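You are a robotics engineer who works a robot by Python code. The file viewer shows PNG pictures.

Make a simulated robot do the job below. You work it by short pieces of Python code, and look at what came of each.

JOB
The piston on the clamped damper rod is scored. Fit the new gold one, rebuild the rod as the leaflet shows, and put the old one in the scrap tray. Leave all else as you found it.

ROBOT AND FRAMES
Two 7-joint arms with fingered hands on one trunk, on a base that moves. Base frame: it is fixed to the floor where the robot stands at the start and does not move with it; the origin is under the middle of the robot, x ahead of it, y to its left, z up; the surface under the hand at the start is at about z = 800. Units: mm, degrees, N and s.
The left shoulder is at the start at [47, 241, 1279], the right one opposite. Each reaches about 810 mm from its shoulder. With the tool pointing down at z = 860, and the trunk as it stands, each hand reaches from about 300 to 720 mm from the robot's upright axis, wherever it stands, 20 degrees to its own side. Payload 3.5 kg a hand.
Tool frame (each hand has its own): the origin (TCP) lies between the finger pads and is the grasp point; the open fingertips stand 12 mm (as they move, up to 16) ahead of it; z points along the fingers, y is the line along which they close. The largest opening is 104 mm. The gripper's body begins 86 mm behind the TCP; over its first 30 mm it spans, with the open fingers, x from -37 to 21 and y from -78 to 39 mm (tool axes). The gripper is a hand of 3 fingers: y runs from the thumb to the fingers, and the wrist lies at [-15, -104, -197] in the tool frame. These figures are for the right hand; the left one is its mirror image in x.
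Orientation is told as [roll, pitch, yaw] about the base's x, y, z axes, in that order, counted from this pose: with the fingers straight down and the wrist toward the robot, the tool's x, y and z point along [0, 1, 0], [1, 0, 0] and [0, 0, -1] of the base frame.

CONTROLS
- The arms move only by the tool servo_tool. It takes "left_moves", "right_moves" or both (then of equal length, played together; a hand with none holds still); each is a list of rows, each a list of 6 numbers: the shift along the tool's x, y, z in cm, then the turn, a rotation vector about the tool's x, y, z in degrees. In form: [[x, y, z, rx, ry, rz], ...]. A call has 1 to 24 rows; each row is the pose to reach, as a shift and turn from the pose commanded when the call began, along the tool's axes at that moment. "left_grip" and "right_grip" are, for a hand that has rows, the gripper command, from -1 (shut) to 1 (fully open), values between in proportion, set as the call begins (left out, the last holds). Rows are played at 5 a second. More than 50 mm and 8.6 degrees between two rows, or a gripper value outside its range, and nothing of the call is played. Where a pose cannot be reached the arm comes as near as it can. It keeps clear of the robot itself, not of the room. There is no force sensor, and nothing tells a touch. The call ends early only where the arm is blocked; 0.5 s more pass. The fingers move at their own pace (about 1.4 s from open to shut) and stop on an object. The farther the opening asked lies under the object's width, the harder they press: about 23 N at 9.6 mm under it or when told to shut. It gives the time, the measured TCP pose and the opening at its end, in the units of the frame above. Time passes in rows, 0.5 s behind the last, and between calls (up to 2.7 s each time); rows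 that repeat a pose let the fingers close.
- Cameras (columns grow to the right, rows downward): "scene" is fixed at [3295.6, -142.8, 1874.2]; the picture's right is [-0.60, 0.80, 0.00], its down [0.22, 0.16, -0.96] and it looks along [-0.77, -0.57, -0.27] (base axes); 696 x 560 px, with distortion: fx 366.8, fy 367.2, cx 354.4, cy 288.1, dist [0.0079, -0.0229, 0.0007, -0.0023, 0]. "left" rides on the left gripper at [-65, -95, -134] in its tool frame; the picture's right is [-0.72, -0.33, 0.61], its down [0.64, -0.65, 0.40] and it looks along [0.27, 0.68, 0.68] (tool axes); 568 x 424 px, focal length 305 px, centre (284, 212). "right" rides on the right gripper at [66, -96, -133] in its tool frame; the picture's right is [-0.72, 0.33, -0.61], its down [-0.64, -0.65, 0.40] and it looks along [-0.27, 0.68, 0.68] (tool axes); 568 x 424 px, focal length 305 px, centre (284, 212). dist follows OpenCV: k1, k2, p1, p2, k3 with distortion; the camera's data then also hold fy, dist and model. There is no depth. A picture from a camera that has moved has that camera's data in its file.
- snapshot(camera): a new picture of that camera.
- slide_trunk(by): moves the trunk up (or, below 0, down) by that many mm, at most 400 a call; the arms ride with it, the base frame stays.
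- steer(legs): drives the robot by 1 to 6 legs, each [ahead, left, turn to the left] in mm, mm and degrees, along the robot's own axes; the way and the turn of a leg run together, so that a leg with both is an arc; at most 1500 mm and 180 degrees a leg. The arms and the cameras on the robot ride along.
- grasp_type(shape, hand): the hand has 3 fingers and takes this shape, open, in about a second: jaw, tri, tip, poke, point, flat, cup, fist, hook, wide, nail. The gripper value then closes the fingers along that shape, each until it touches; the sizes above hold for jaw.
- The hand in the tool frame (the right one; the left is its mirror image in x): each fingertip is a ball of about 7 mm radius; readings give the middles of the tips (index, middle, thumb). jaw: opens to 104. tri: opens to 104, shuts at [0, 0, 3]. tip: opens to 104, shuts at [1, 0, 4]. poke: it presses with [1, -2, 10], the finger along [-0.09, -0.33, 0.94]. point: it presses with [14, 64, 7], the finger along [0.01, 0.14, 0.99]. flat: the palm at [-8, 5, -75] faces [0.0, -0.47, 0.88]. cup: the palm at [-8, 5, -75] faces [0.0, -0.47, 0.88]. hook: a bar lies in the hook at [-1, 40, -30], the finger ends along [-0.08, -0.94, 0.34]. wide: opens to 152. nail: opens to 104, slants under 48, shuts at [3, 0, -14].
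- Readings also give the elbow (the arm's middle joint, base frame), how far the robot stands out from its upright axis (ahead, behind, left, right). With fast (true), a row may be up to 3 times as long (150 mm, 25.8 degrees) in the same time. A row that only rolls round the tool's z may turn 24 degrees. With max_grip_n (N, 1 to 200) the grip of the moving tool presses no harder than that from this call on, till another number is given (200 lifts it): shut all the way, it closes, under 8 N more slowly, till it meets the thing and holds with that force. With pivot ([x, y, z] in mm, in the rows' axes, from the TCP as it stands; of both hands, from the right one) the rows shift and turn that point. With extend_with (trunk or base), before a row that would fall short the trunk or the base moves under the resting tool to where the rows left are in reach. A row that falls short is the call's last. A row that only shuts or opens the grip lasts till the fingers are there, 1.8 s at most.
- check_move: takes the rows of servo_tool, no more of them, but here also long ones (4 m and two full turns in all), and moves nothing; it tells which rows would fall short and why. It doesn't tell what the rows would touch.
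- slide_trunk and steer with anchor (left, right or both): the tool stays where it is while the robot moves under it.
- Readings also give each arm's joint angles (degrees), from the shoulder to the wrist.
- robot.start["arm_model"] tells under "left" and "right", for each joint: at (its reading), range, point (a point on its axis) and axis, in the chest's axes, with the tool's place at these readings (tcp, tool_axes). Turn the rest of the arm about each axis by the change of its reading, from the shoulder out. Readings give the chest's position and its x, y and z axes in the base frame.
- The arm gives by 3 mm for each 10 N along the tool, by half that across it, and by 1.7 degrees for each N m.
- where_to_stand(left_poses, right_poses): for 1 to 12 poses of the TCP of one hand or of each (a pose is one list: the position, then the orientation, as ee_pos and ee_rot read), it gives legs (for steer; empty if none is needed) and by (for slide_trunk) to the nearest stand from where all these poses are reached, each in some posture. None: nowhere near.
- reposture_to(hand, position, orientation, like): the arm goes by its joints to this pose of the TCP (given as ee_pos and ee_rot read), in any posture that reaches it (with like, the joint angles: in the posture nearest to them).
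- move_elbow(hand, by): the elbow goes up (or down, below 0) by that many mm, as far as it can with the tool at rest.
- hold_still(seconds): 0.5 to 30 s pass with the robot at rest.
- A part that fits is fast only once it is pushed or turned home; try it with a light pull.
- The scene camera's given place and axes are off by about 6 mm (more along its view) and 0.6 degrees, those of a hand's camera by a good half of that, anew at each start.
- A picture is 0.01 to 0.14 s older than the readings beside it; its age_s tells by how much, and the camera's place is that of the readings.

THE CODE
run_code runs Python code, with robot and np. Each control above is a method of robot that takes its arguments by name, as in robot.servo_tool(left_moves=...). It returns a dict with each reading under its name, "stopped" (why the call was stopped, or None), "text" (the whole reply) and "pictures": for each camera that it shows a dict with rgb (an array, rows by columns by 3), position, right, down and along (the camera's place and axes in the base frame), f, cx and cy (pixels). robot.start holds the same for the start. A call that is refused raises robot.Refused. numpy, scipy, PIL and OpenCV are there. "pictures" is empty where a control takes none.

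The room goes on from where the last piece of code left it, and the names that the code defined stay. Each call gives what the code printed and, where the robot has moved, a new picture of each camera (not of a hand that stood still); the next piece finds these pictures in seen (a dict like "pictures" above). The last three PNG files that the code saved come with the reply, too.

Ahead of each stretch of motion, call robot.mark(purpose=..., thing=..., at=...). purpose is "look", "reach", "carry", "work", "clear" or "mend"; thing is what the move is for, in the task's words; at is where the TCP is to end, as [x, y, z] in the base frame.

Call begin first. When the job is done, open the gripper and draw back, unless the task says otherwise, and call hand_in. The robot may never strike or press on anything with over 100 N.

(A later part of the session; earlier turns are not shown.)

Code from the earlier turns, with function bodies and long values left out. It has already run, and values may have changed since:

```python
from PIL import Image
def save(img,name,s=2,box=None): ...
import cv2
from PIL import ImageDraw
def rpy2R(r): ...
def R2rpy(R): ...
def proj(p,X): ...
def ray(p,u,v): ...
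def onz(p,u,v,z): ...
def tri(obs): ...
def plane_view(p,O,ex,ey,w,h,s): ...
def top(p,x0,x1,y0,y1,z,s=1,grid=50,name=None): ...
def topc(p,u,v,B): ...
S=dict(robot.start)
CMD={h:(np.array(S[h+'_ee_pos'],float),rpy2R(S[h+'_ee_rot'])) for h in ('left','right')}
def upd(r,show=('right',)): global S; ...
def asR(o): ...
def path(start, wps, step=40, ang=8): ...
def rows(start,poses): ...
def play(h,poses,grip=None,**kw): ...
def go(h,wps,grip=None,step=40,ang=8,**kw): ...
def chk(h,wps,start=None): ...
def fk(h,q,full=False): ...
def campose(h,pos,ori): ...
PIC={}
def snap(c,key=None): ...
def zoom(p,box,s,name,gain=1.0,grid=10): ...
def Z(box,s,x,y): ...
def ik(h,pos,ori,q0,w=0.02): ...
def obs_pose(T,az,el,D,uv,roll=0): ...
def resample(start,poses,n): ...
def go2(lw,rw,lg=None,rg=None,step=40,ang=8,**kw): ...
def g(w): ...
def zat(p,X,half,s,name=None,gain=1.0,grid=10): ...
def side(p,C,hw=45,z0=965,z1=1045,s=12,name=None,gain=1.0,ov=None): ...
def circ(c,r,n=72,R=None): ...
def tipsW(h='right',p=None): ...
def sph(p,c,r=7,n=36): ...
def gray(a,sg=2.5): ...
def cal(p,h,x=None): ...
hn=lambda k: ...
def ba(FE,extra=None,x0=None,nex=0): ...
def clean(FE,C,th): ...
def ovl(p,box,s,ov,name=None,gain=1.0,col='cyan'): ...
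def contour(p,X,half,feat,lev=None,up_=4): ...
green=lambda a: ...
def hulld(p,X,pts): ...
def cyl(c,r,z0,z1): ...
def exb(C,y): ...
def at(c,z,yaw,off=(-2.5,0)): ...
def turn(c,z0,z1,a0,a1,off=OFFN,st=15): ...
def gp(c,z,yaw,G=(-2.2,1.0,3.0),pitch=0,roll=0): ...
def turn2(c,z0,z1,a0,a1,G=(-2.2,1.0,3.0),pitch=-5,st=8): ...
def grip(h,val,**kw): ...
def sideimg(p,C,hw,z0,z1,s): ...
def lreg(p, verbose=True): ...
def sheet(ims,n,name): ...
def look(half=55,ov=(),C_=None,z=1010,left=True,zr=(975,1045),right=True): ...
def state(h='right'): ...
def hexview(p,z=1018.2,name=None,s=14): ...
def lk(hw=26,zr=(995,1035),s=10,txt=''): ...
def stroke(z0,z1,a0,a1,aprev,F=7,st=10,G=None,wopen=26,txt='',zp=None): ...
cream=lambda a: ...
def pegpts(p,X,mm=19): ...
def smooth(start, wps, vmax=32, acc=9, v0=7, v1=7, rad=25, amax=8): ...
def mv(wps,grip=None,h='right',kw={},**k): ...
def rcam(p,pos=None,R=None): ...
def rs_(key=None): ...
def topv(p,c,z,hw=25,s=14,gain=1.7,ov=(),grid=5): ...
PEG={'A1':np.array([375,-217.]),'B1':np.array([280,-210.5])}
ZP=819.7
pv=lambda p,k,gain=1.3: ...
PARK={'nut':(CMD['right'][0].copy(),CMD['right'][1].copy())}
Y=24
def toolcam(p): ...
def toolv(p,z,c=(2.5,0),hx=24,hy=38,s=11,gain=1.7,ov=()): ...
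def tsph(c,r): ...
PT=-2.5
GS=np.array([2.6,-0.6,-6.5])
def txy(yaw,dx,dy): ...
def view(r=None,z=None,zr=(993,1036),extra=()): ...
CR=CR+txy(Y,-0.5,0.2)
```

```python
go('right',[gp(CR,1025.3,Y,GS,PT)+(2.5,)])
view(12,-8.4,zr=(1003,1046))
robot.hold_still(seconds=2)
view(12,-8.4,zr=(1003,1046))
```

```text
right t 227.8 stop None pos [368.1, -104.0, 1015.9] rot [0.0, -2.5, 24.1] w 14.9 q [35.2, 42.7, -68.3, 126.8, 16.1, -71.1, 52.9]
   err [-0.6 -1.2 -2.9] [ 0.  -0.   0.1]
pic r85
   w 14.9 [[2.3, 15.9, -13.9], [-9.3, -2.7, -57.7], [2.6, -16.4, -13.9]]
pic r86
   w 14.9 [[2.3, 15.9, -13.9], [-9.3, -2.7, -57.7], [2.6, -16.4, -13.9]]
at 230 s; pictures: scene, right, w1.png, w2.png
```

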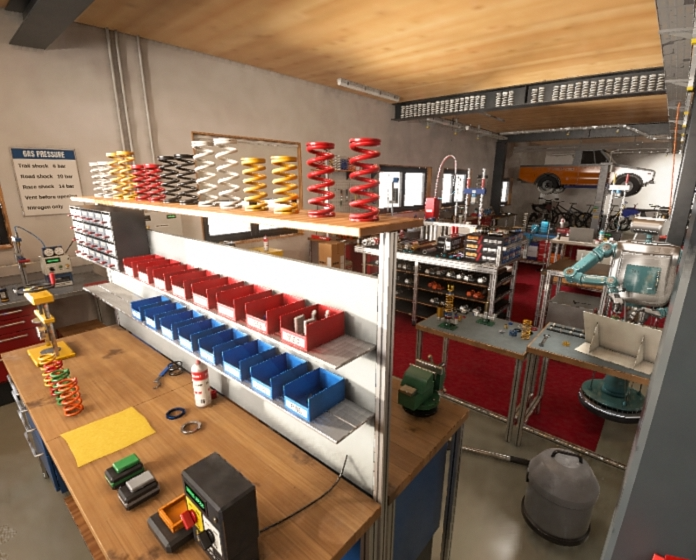

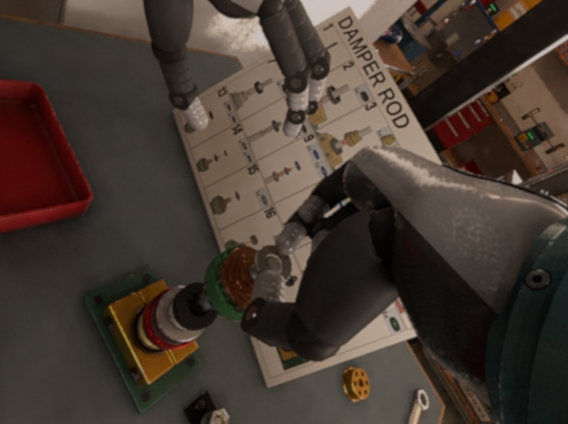

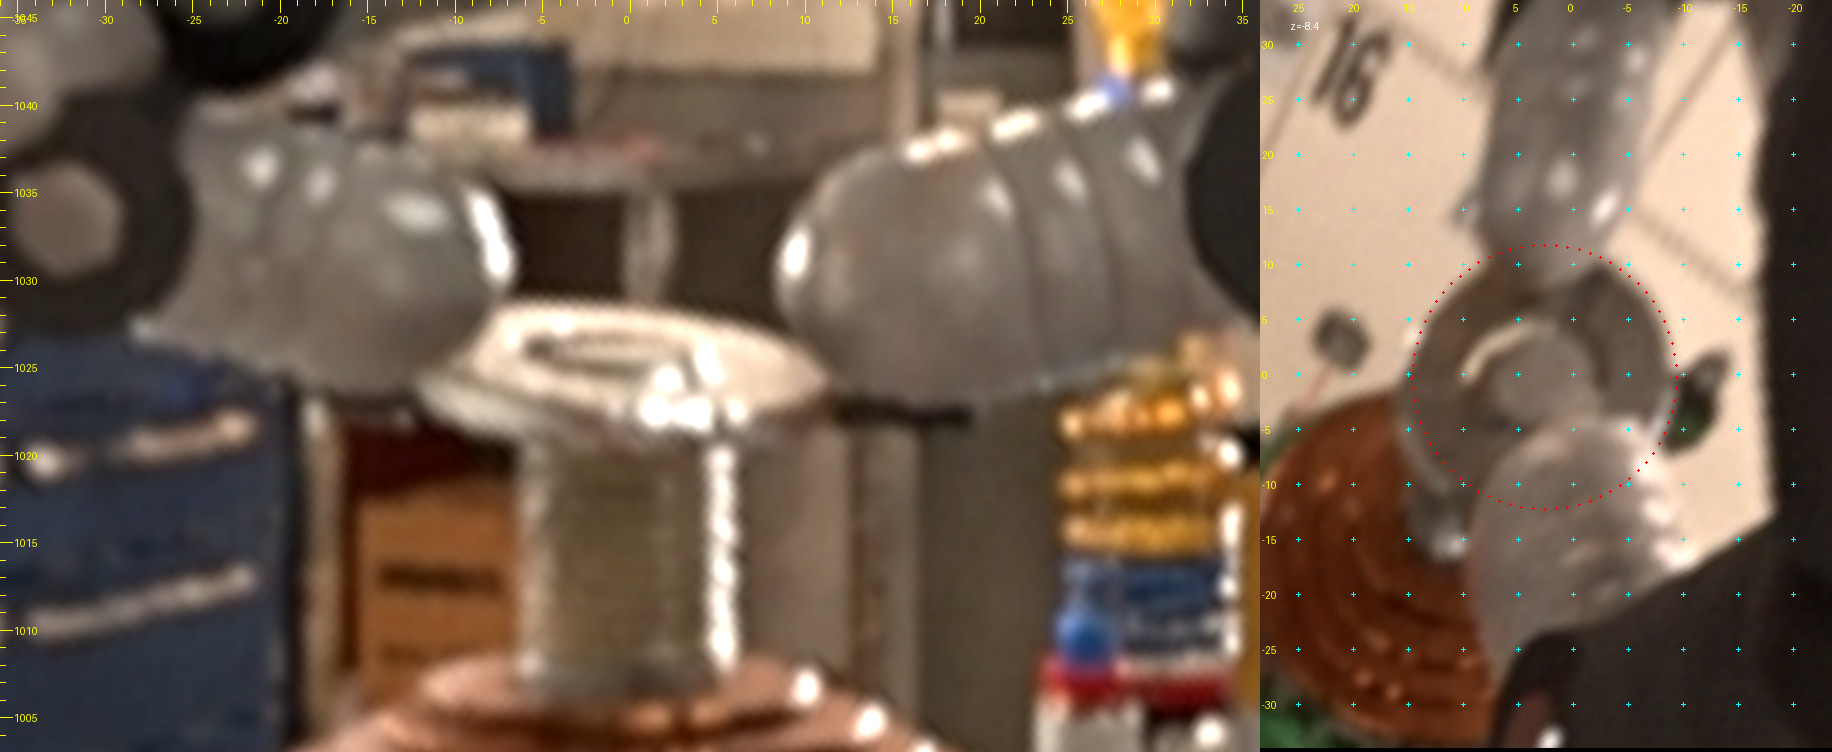

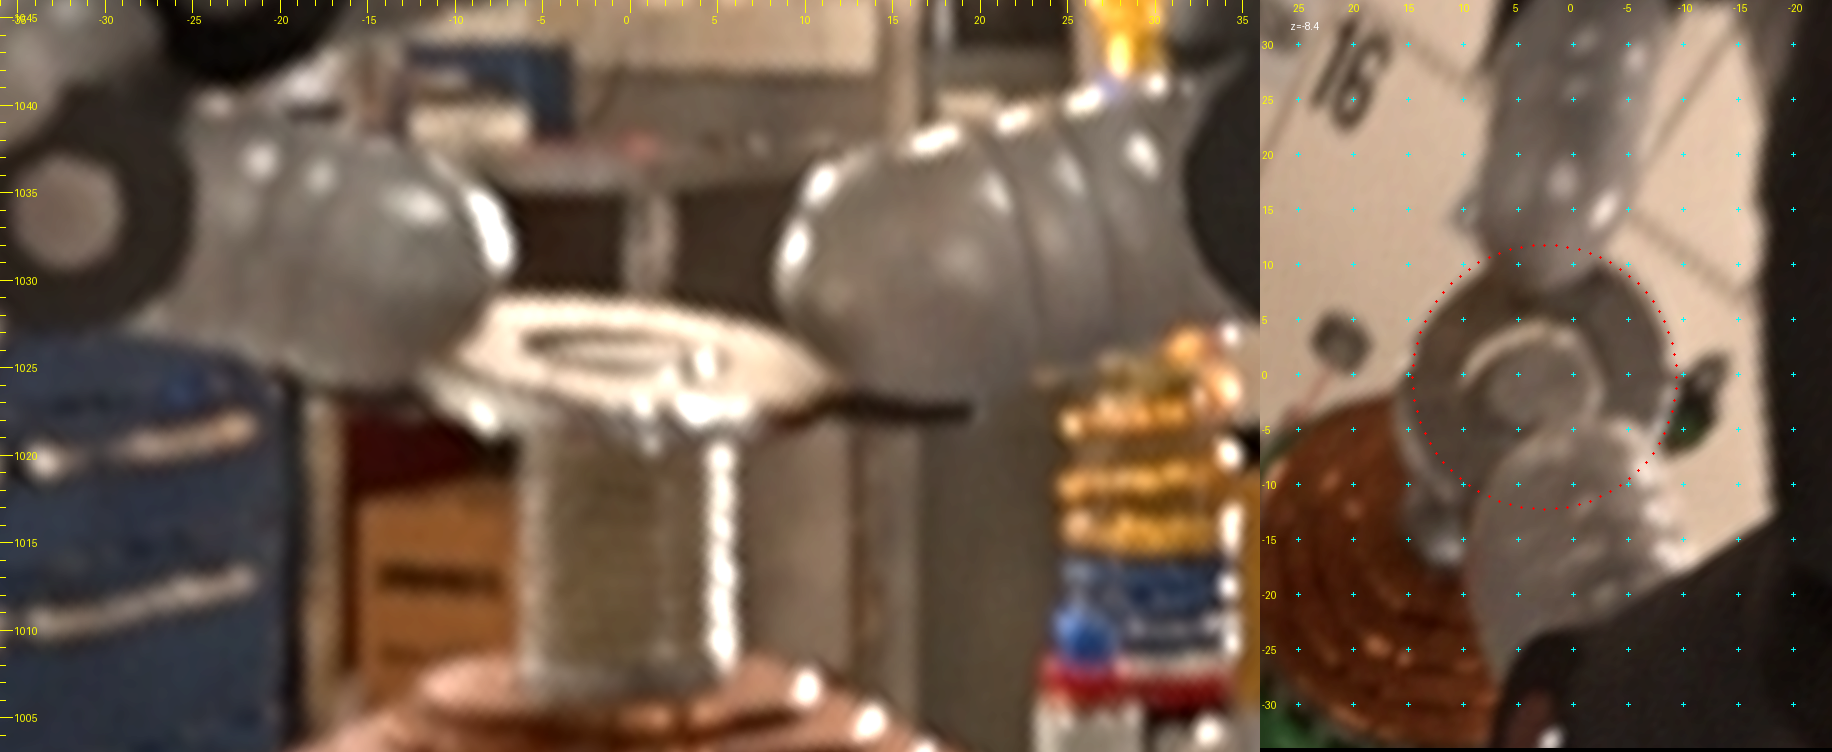

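```python
go('right',[gp(CR,1033,Y,GS,PT)+(2.6,)])
pw,_=view(12,-8.4,zr=(1008,1051))
```

```text
right t 230.7 stop None pos [367.9, -103.5, 1025.3] rot [0.0, -2.5, 24.1] w 14.8 q [36.0, 42.8, -67.7, 128.0, 17.2, -72.5, 52.8]
   err [-0.8 -0.7 -1.2] [ 0.  -0.   0.1]
pic r87
   w 14.8 [[3.1, 14.3, -13.4], [-9.3, -2.7, -57.7], [2.6, -16.4, -13.9]]
at 231 s; pictures: scene, right, w0.png
```

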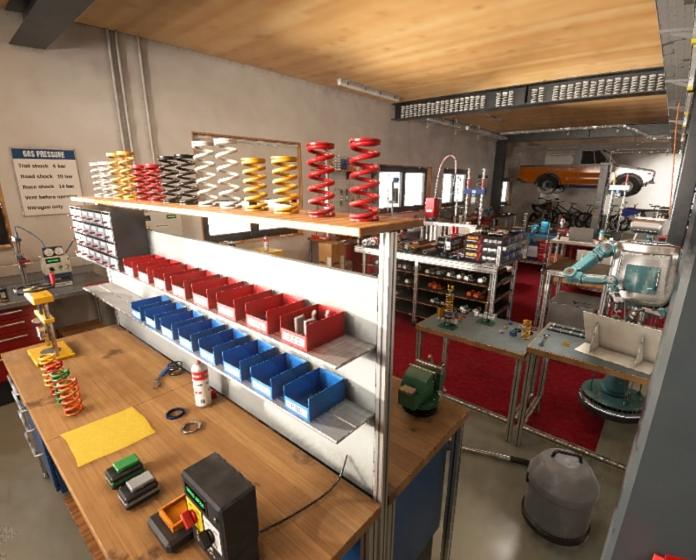

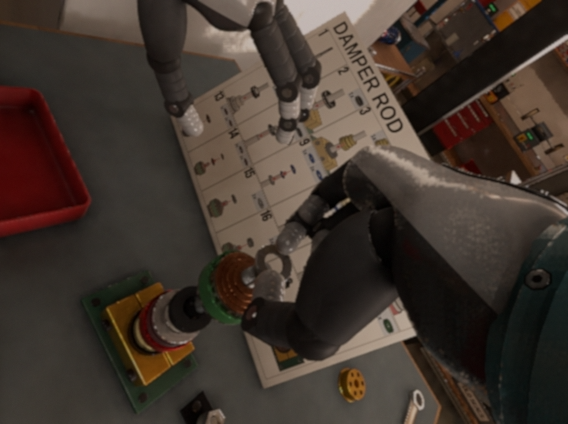

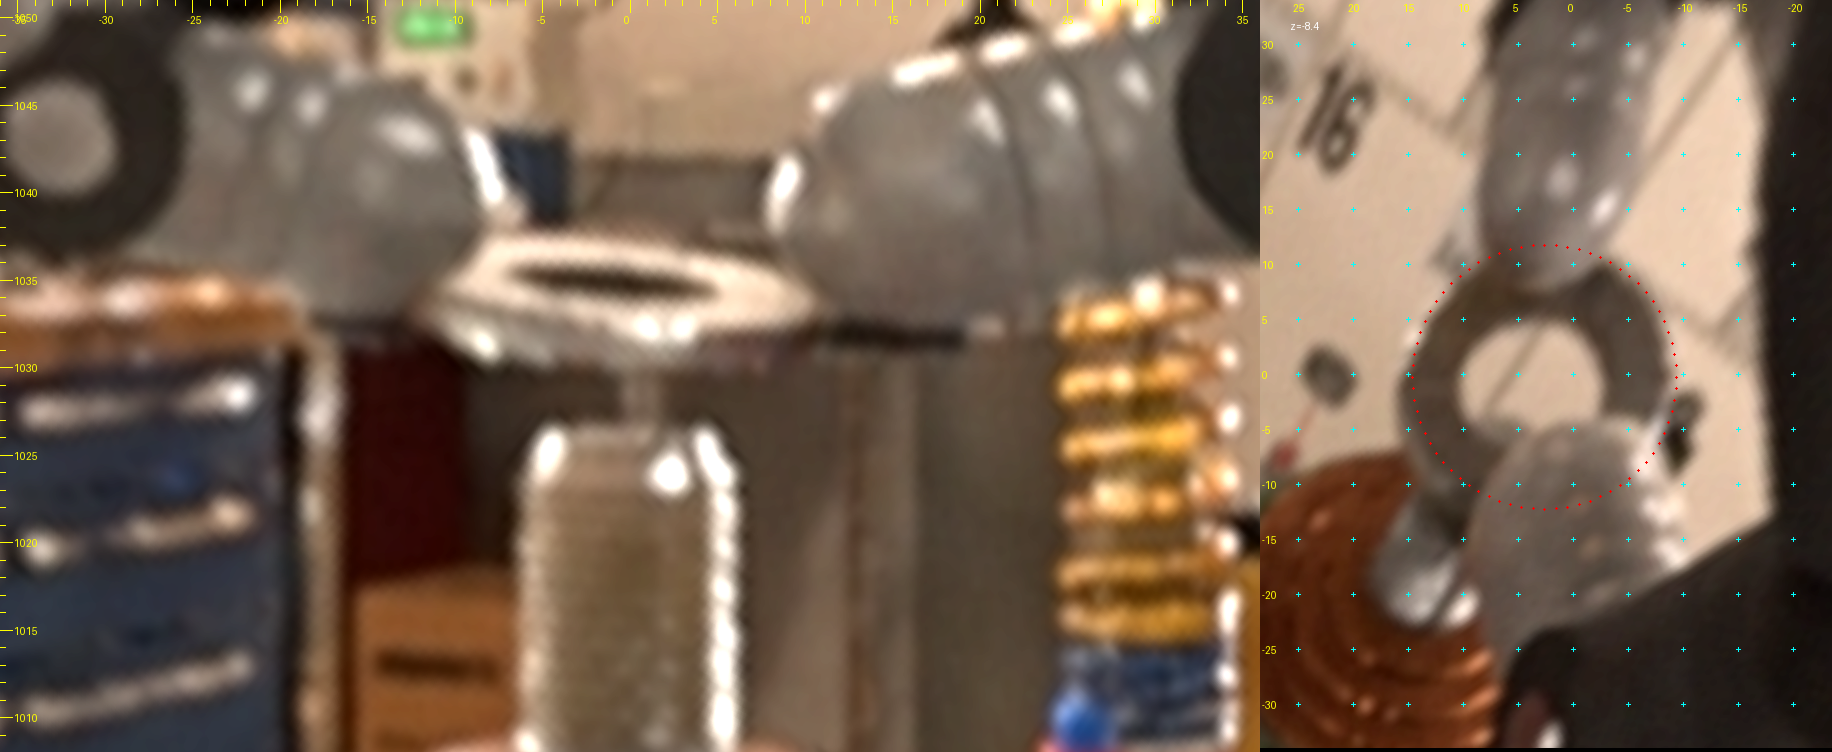

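```python
GW=np.array([3.6,-1.0,-6.5])
robot.mark(purpose="carry",thing="washer",at=list(gp(PEG['B1'],ZP,Y,GW,PT)[0]))
mv([gp(CR+[-30,-45],1036,Y,GW,PT),gp(PEG['B1'],990,Y,GW,PT),gp(PEG['B1'],846,Y,GW,PT)],rad=40,vmax=32,v0=6,v1=4,acc=7)
def pegview(p,k,zpart,rpart,G):
    c=PEG[k]; ctr=CMD['right'][0]+CMD['right'][1]@np.array([G[0],G[1],zpart])
    a=topv(p,c,ZP,22,14,1.3,ov=[circ([*c,ZP],9,36),circ([*c,ZP+5],4.9,24)])
    b=toolv(p,zpart,hx=26,hy=28,s=11,ov=[circ([G[0],G[1],zpart],rpart),circ([G[0],G[1],zpart],6.5,24)])
    sheet([a,b],2,'a.png')
p=rs_(); pegview(p,'B1',-8.4,12,GW)
```

```text
right t 233.8 stop None pos [278.7, -214.0, 838.4] rot [0.0, -2.5, 24.1] w 14.5 q [9.2, 54.0, -70.2, 107.1, -16.4, -35.0, 69.8]
   err [-2.9 -2.3 -1.1] [-0.  -0.   0.1]
pic r88
at 234 s; pictures: scene, right, a.png
```

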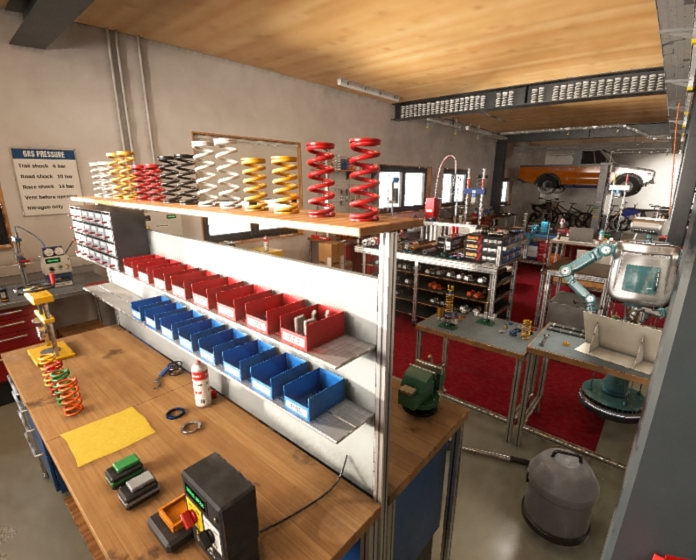

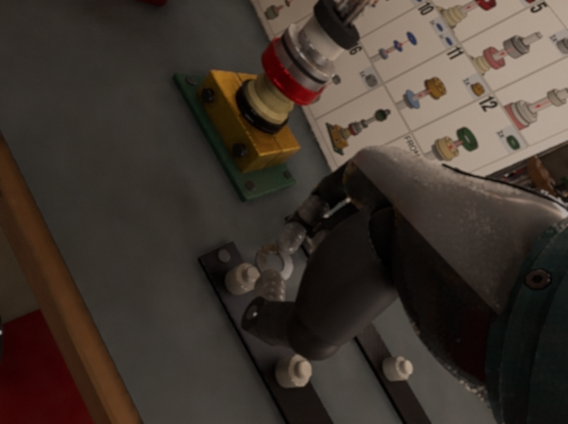

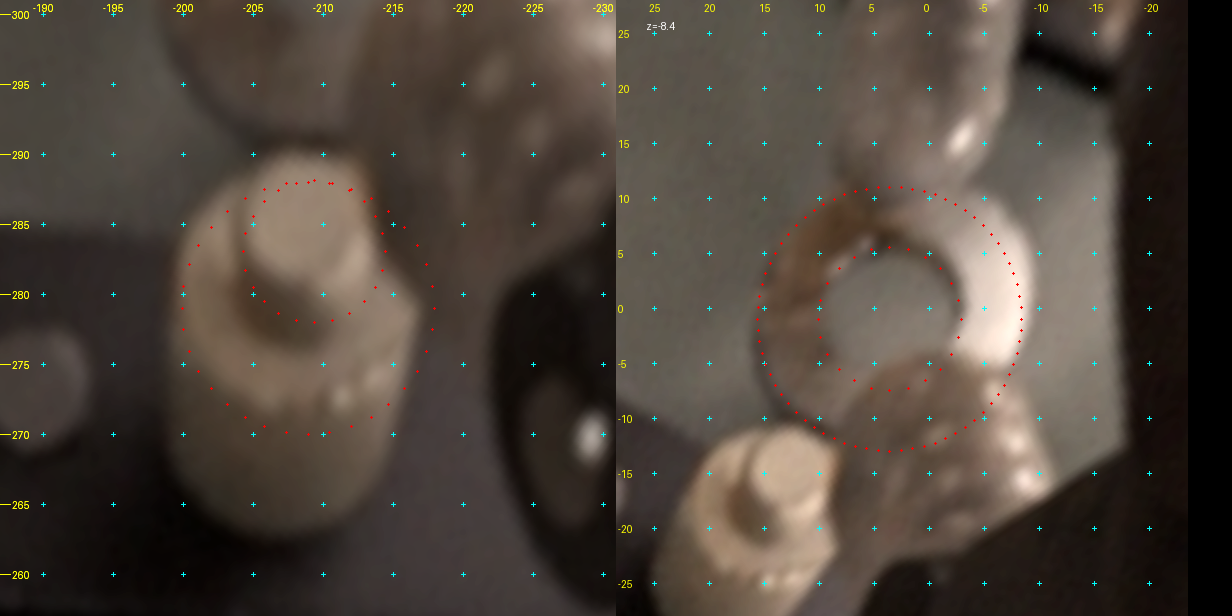

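```python
GW=np.array([3.3,-0.5,-6.5]); c=np.array([280.7,-208.6])
mv([gp(c,833,Y,GW,PT),gp(c,ZP+1.0,Y,GW,PT)],vmax=8,v0=5,v1=2.5,acc=2.5,rad=5)
p=rs_(); pegview(p,'B1',-8.4,12,GW)
```

```text
right t 235.3 stop None pos [280.4, -212.7, 815.1] rot [0.0, -2.4, 24.2] w 14.2 q [8.3, 50.8, -69.3, 101.0, -18.5, -31.5, 70.6]
   err [-2.4 -1.4  0.9] [-0.   0.1  0.2]
pic r89
at 235 s; pictures: scene, right, a.png
```

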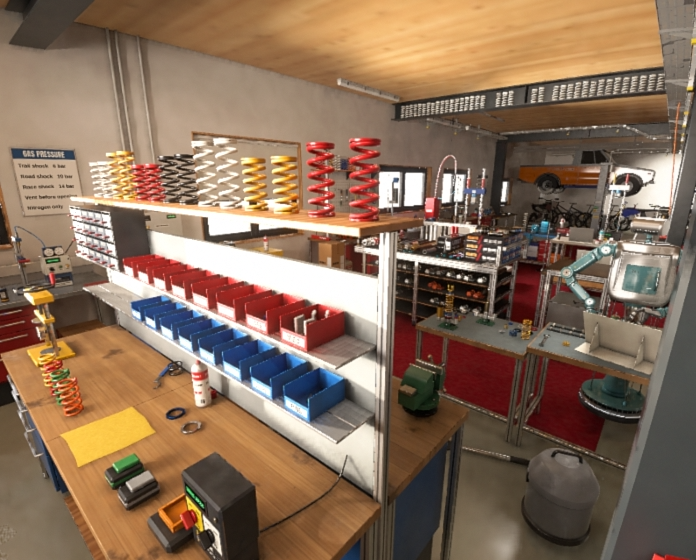

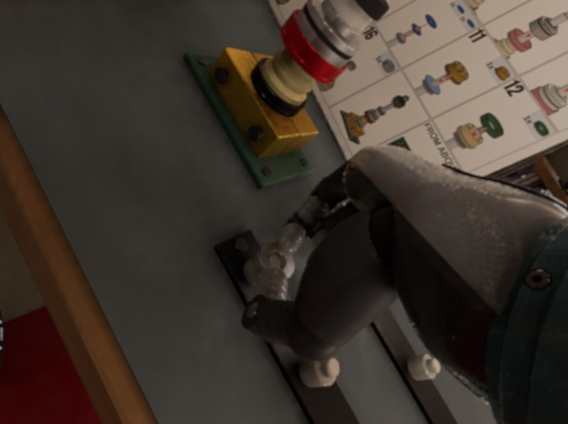

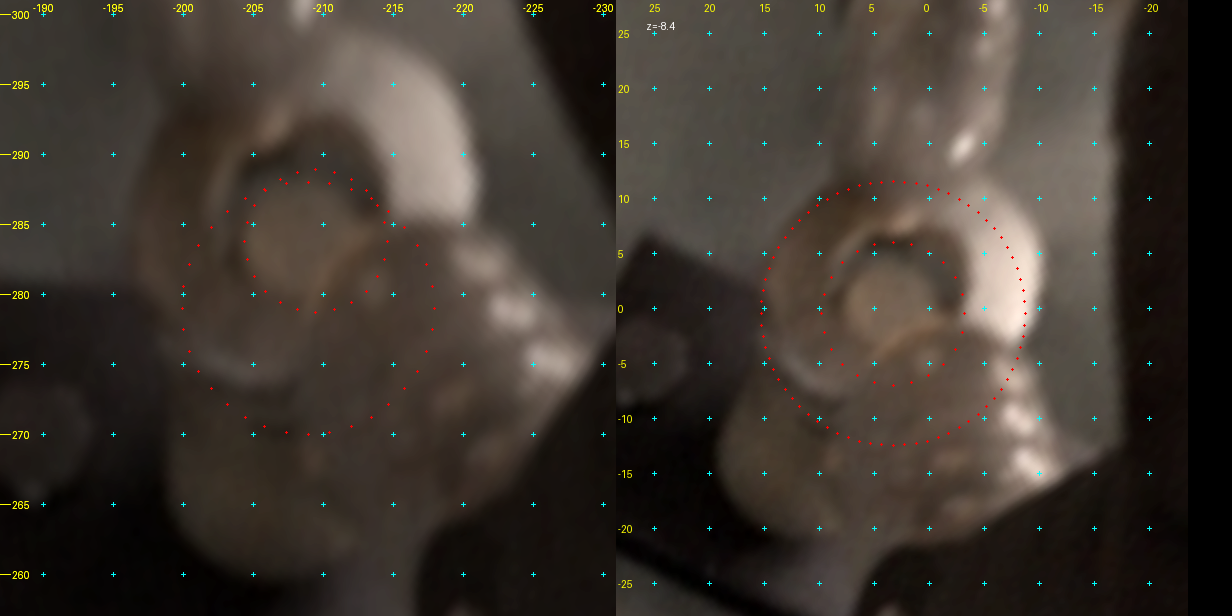

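```python
import inspect
p=rs_()
pegview(p,'B1',-8.4,12,GW)
Image.fromarray(p['rgb']).resize((1136,848),Image.LANCZOS).save('b.png')
print(CMD['right'], S['right_ee_pos'],S['right_fingertips'],S['right_gripper_width'])
```

```text
pic r90
(array([ 282.75758281, -211.29620483,  814.22799625]), array([[-4.06736643e-01,  9.12675965e-01,  3.98482932e-02],
       [ 9.13545458e-01,  4.06349520e-01,  1.77416032e-02],
       [ 3.46944695e-18,  4.36193874e-02, -9.99048222e-01]])) [280.4, -212.7, 815.1] [[3.2, 13.0, -13.7], [-9.8, -2.2, -58.3], [3.1, -14.2, -16.4]] 14.2
at 235 s; pictures: a.png, b.png
```

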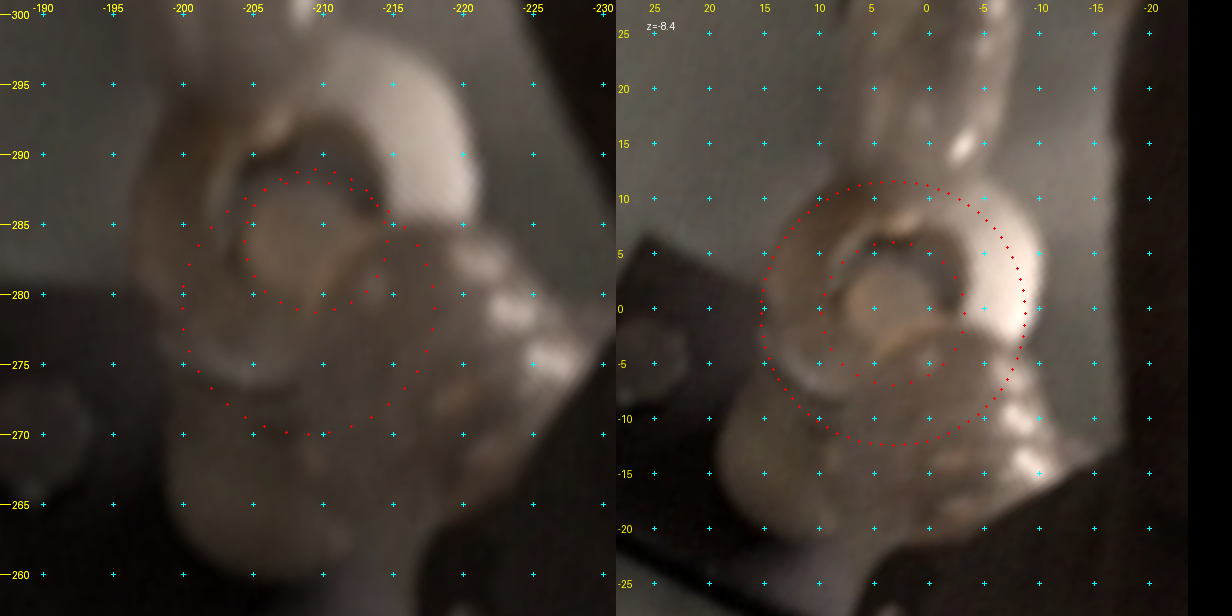

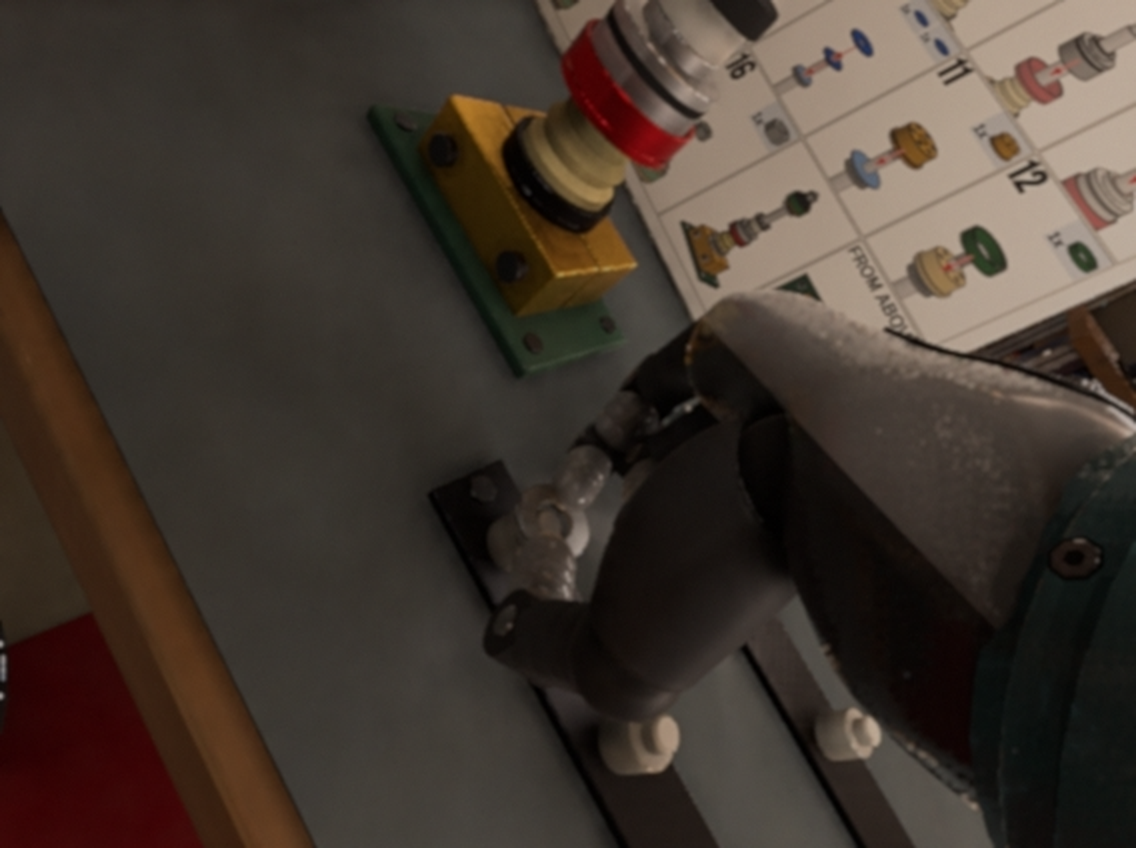

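```python
cB=np.array([280.7,-208.6])+txy(24,1.0,-1.4)
r=go('right',[gp(cB,ZP+0.8,24,GW,-2.5)])
p=rs_(); pegview(p,'B1',-8.4,12,GW); print(S['right_fingertips'],S['right_gripper_width'],cB)
```

```text
right t 235.8 stop None pos [279.9, -212.1, 814.5] rot [0.1, -2.5, 24.2] w 15.0 q [8.0, 50.8, -69.2, 101.0, -18.9, -31.6, 70.8]
   err [-1.2 -1.1  0.5] [0.1 0.  0.2]
pic r91
[[3.0, 13.4, -14.6], [-8.2, -4.3, -54.5], [2.6, -14.5, -16.8]] 15.0 [ 279.01429972 -208.25588584]
at 236 s; pictures: scene, a.png
```

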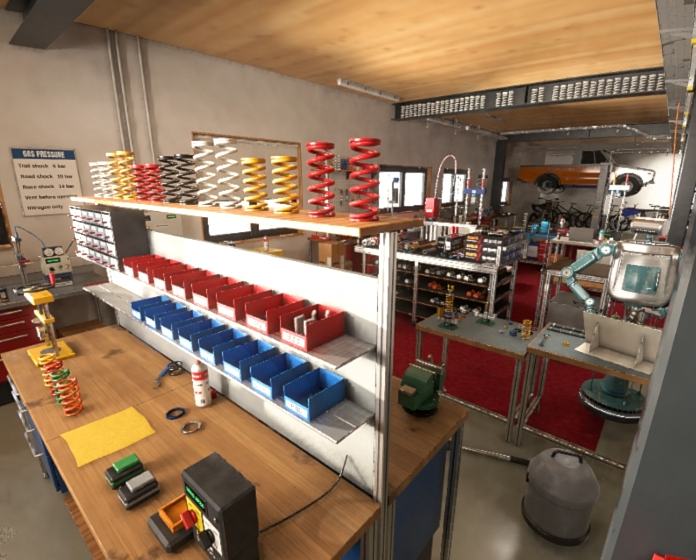

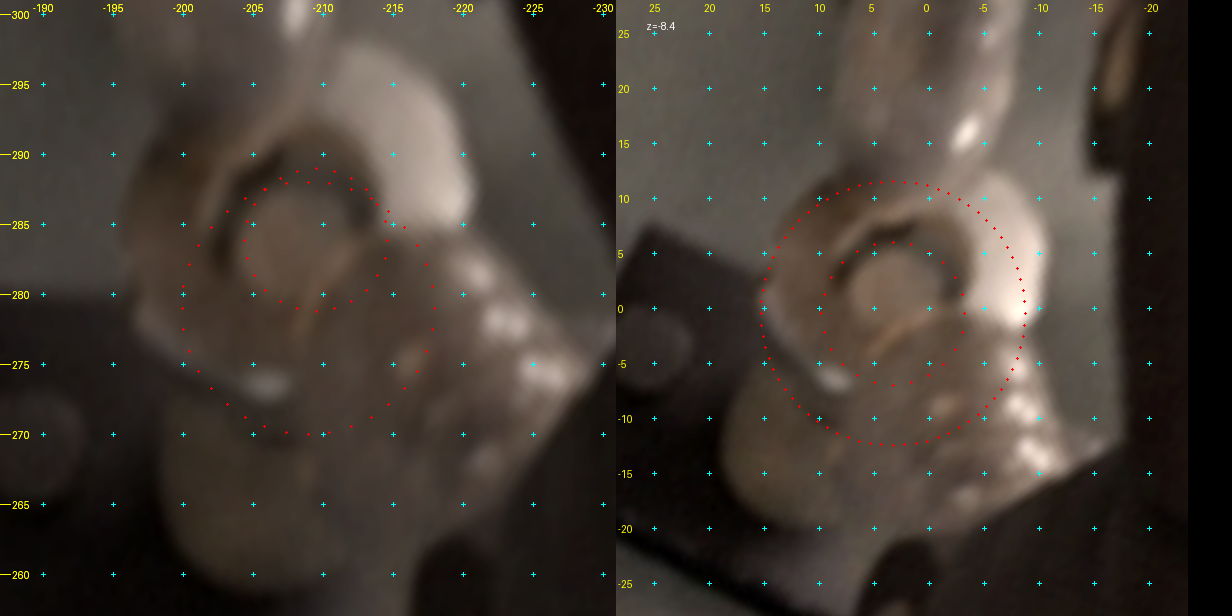

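```python
r=go('right',[gp(cB,ZP+4.0,24,GW,-2.5)])
p=rs_(); pegview(p,'B1',-8.4,12,GW); print(S['right_fingertips'],S['right_gripper_width'],cB)
```

```text
right t 236.4 stop None pos [279.5, -213.2, 816.9] rot [0.1, -2.4, 24.1] w 14.6 q [8.0, 50.9, -69.2, 101.3, -18.7, -31.8, 70.6]
   err [-1.6 -2.2 -0.3] [0.1 0.1 0.1]
pic r92
[[2.4, 13.0, -13.9], [-8.2, -4.3, -54.5], [1.7, -14.6, -15.9]] 14.6 [ 279.01429972 -208.25588584]
at 236 s; pictures: scene, a.png
```

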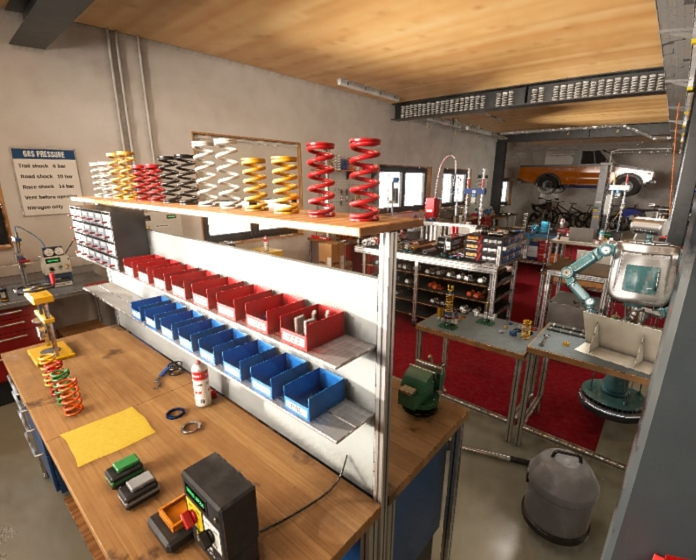

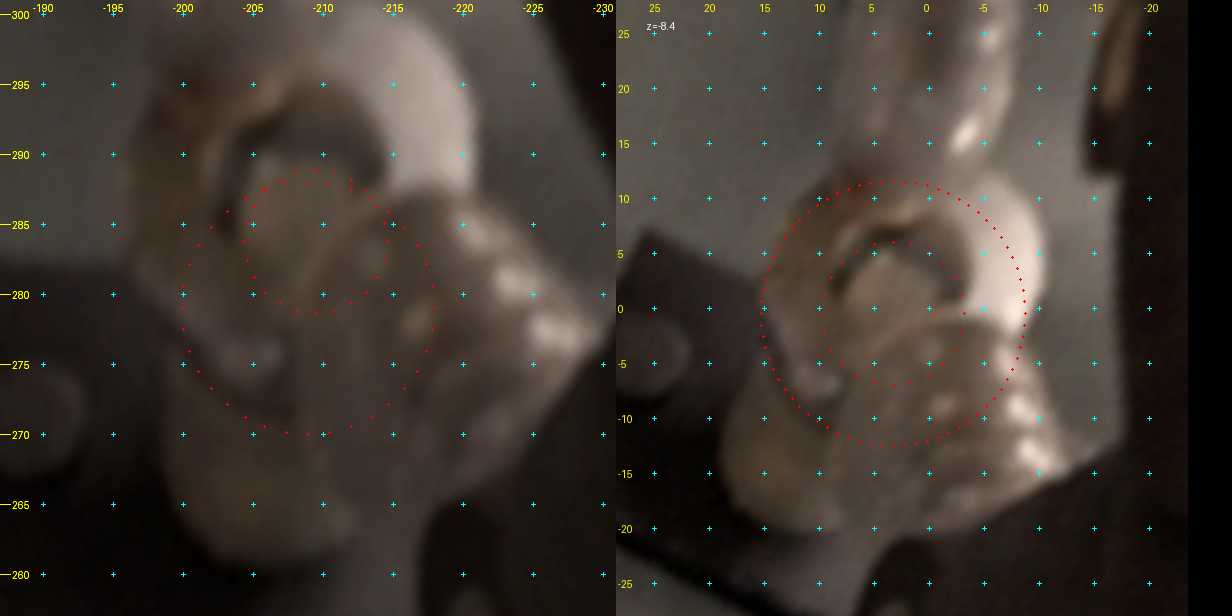

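```python
def crop(p,u,v,h=30,s=10,gain=1.3):
    im=Image.fromarray(np.clip(p['rgb']*gain,0,255).astype('u1')).crop((u-h,v-h,u+h,v+h)).resize((2*h*s,2*h*s),Image.BICUBIC); return im
p=PIC['r92']
ims=[crop(p,270,265),crop(p,320,373),crop(p,424,367)]
sheet(ims,3,'a.png')
ks=['r%d'%i for i in range(86,93)]
ims=[]
for k in ks:
    q=PIC[k]; print(k,np.round(q['cmd'][0],1) if 'cmd' in q else None)
    ims.append(crop(q,272,268,h=36,s=6))
sheet(ims,4,'b.png')
```

```text
r86 [ 368.7 -102.8 1018.8]
r87 [ 368.7 -102.8 1026.5]
r88 [ 281.6 -211.7  839.5]
r89 [ 282.8 -211.3  814.2]
r90 [ 282.8 -211.3  814.2]
r91 [ 281.1 -211.   814. ]
r92 [ 281.1 -211.   817.2]
at 236 s; pictures: a.png, b.png
```

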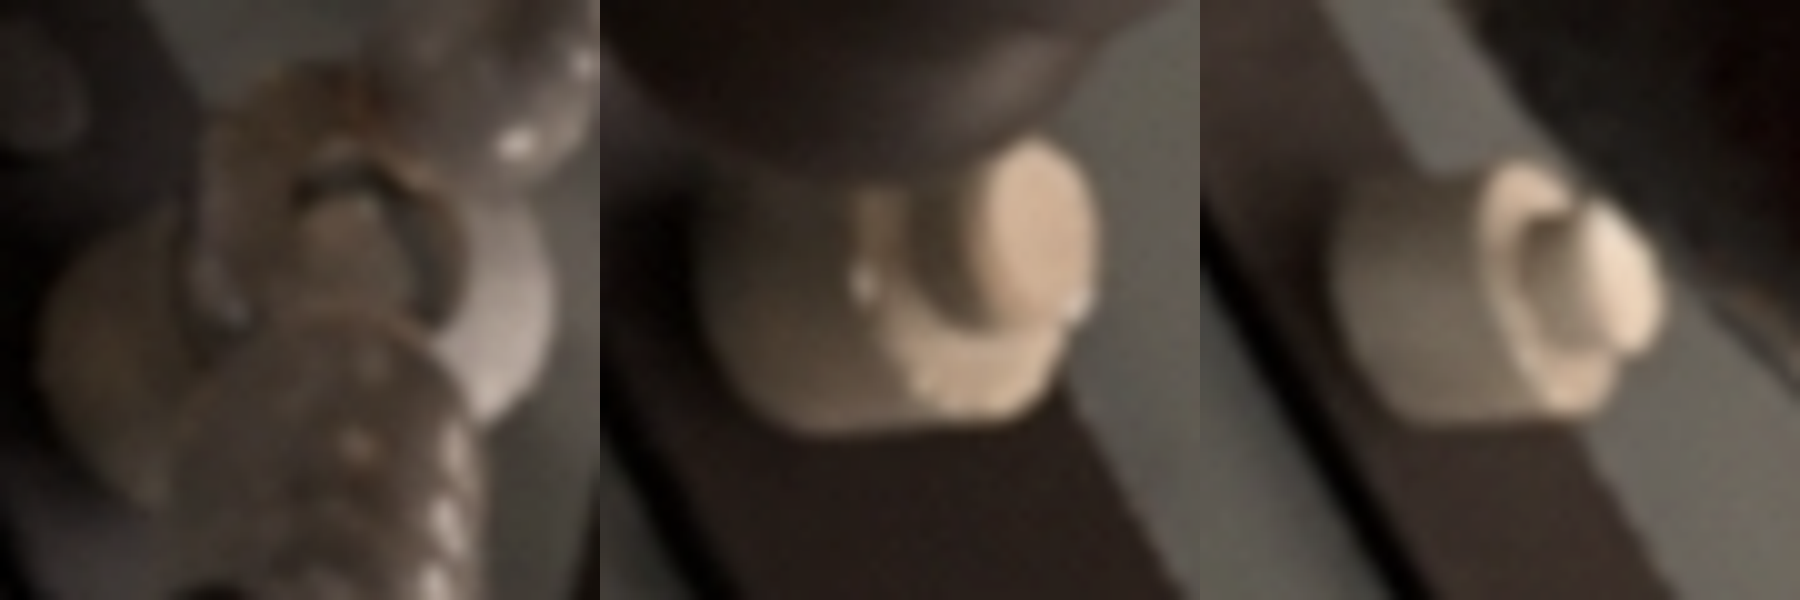

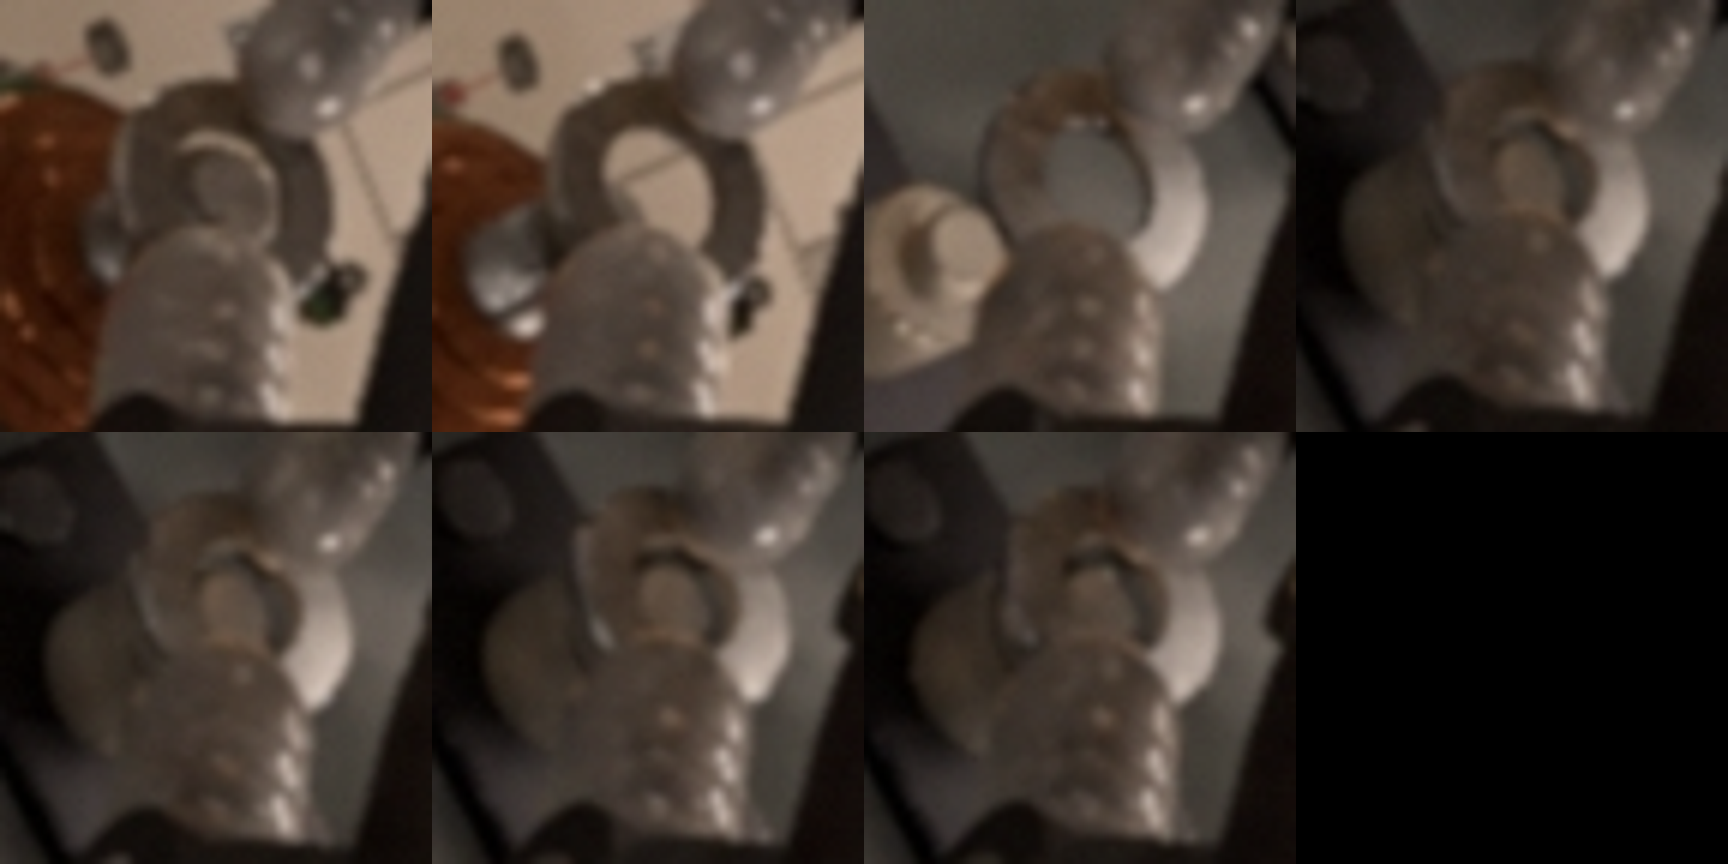

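```python
robot.mark(purpose='clear',thing='washer',at=list(gp(cB,ZP+3,24,GW,-2.5)[0]))
w=gp(cB,ZP+3.0,24,GW,-2.5)
r=go('right',[w,w,w],grip=g(34),max_grip_n=200)
PARK['washer']=CMD['right']
p=rs_(); pegview(p,'B1',-8.4,12,GW); print(S['right_fingertips'],S['right_gripper_width'],cB)
```

```text
right t 238.1 stop None pos [280.3, -212.2, 814.8] rot [0.1, -2.4, 24.1] w 37.0 q [8.1, 50.7, -69.2, 101.1, -18.7, -31.8, 70.6]
   err [-0.8 -1.2 -1.4] [0.1 0.1 0.1]
pic r93
[[1.4, 26.8, -13.0], [-8.6, -3.5, -47.0], [1.6, -25.2, -15.0]] 37.0 [ 279.01429972 -208.25588584]
at 238 s; pictures: scene, right, a.png
```

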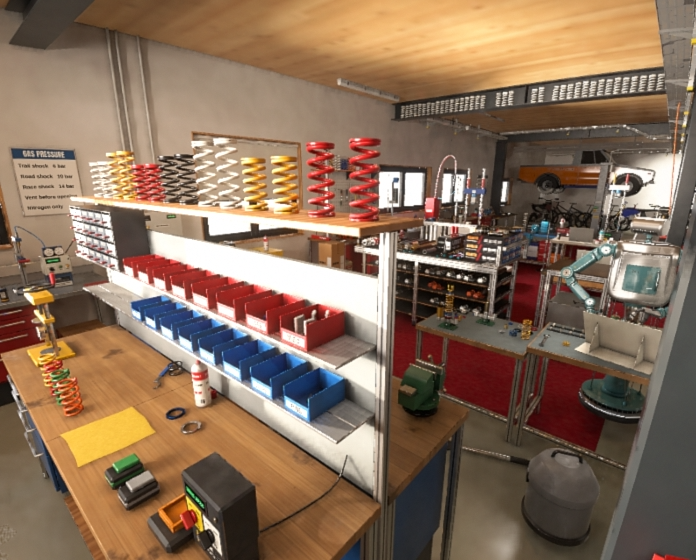

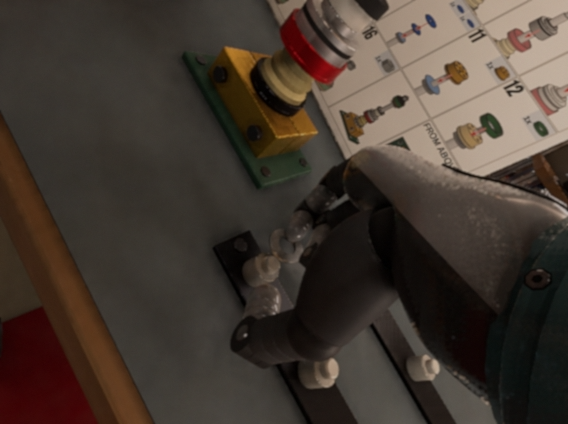

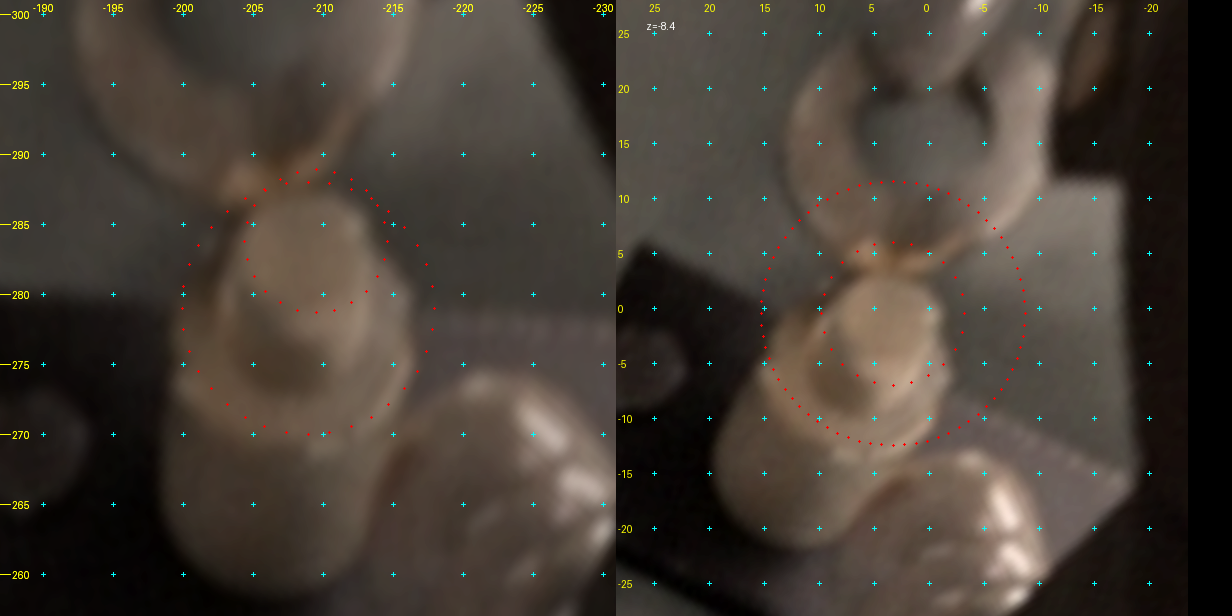

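```python
p=PIC['r93']
crop(p,280,255,h=55,s=9).save('a.png')
def gray(k): return cv2.cvtColor(PIC[k]['rgb'],cv2.COLOR_RGB2GRAY)
G0=gray('r93')
mask=np.zeros_like(G0); mask[5:135,180:560]=255; mask[135:190,200:320]=255; mask[230:262,210:252]=255; mask[360:395,298:345]=255; mask[350:385,405:445]=255; mask[100:400,0:150]=255
pts=cv2.goodFeaturesToTrack(G0,300,0.01,6,mask=mask)
TR={}
for k in ['r88','r89','r90','r91','r92']:
    q,st,er=cv2.calcOpticalFlowPyrLK(G0,gray(k),pts,None,winSize=(15,15),maxLevel=4)
    b,st2,_=cv2.calcOpticalFlowPyrLK(gray(k),G0,q,None,winSize=(15,15),maxLevel=4)
    ok=(st[:,0]==1)&(np.linalg.norm(b-pts,axis=2)[:,0]<0.5); TR[k]=(q[:,0],ok); print(k,ok.sum(),len(ok))
im=Image.fromarray(p['rgb']).resize((1136,848)); d=ImageDraw.Draw(im)
for (u,v),(u2,v2),o in zip(pts[:,0],*TR['r92']):
    if o: d.line([(2*u,2*v),(2*u+20*(u2-u),2*v+20*(v2-v))],fill='cyan'); d.ellipse([2*u-2,2*v-2,2*u+2,2*v+2],fill='red')
im.save('b.png')
```

```text
r88 174 245
r89 240 245
r90 239 245
r91 232 245
r92 236 245
at 238 s; pictures: a.png, b.png
```

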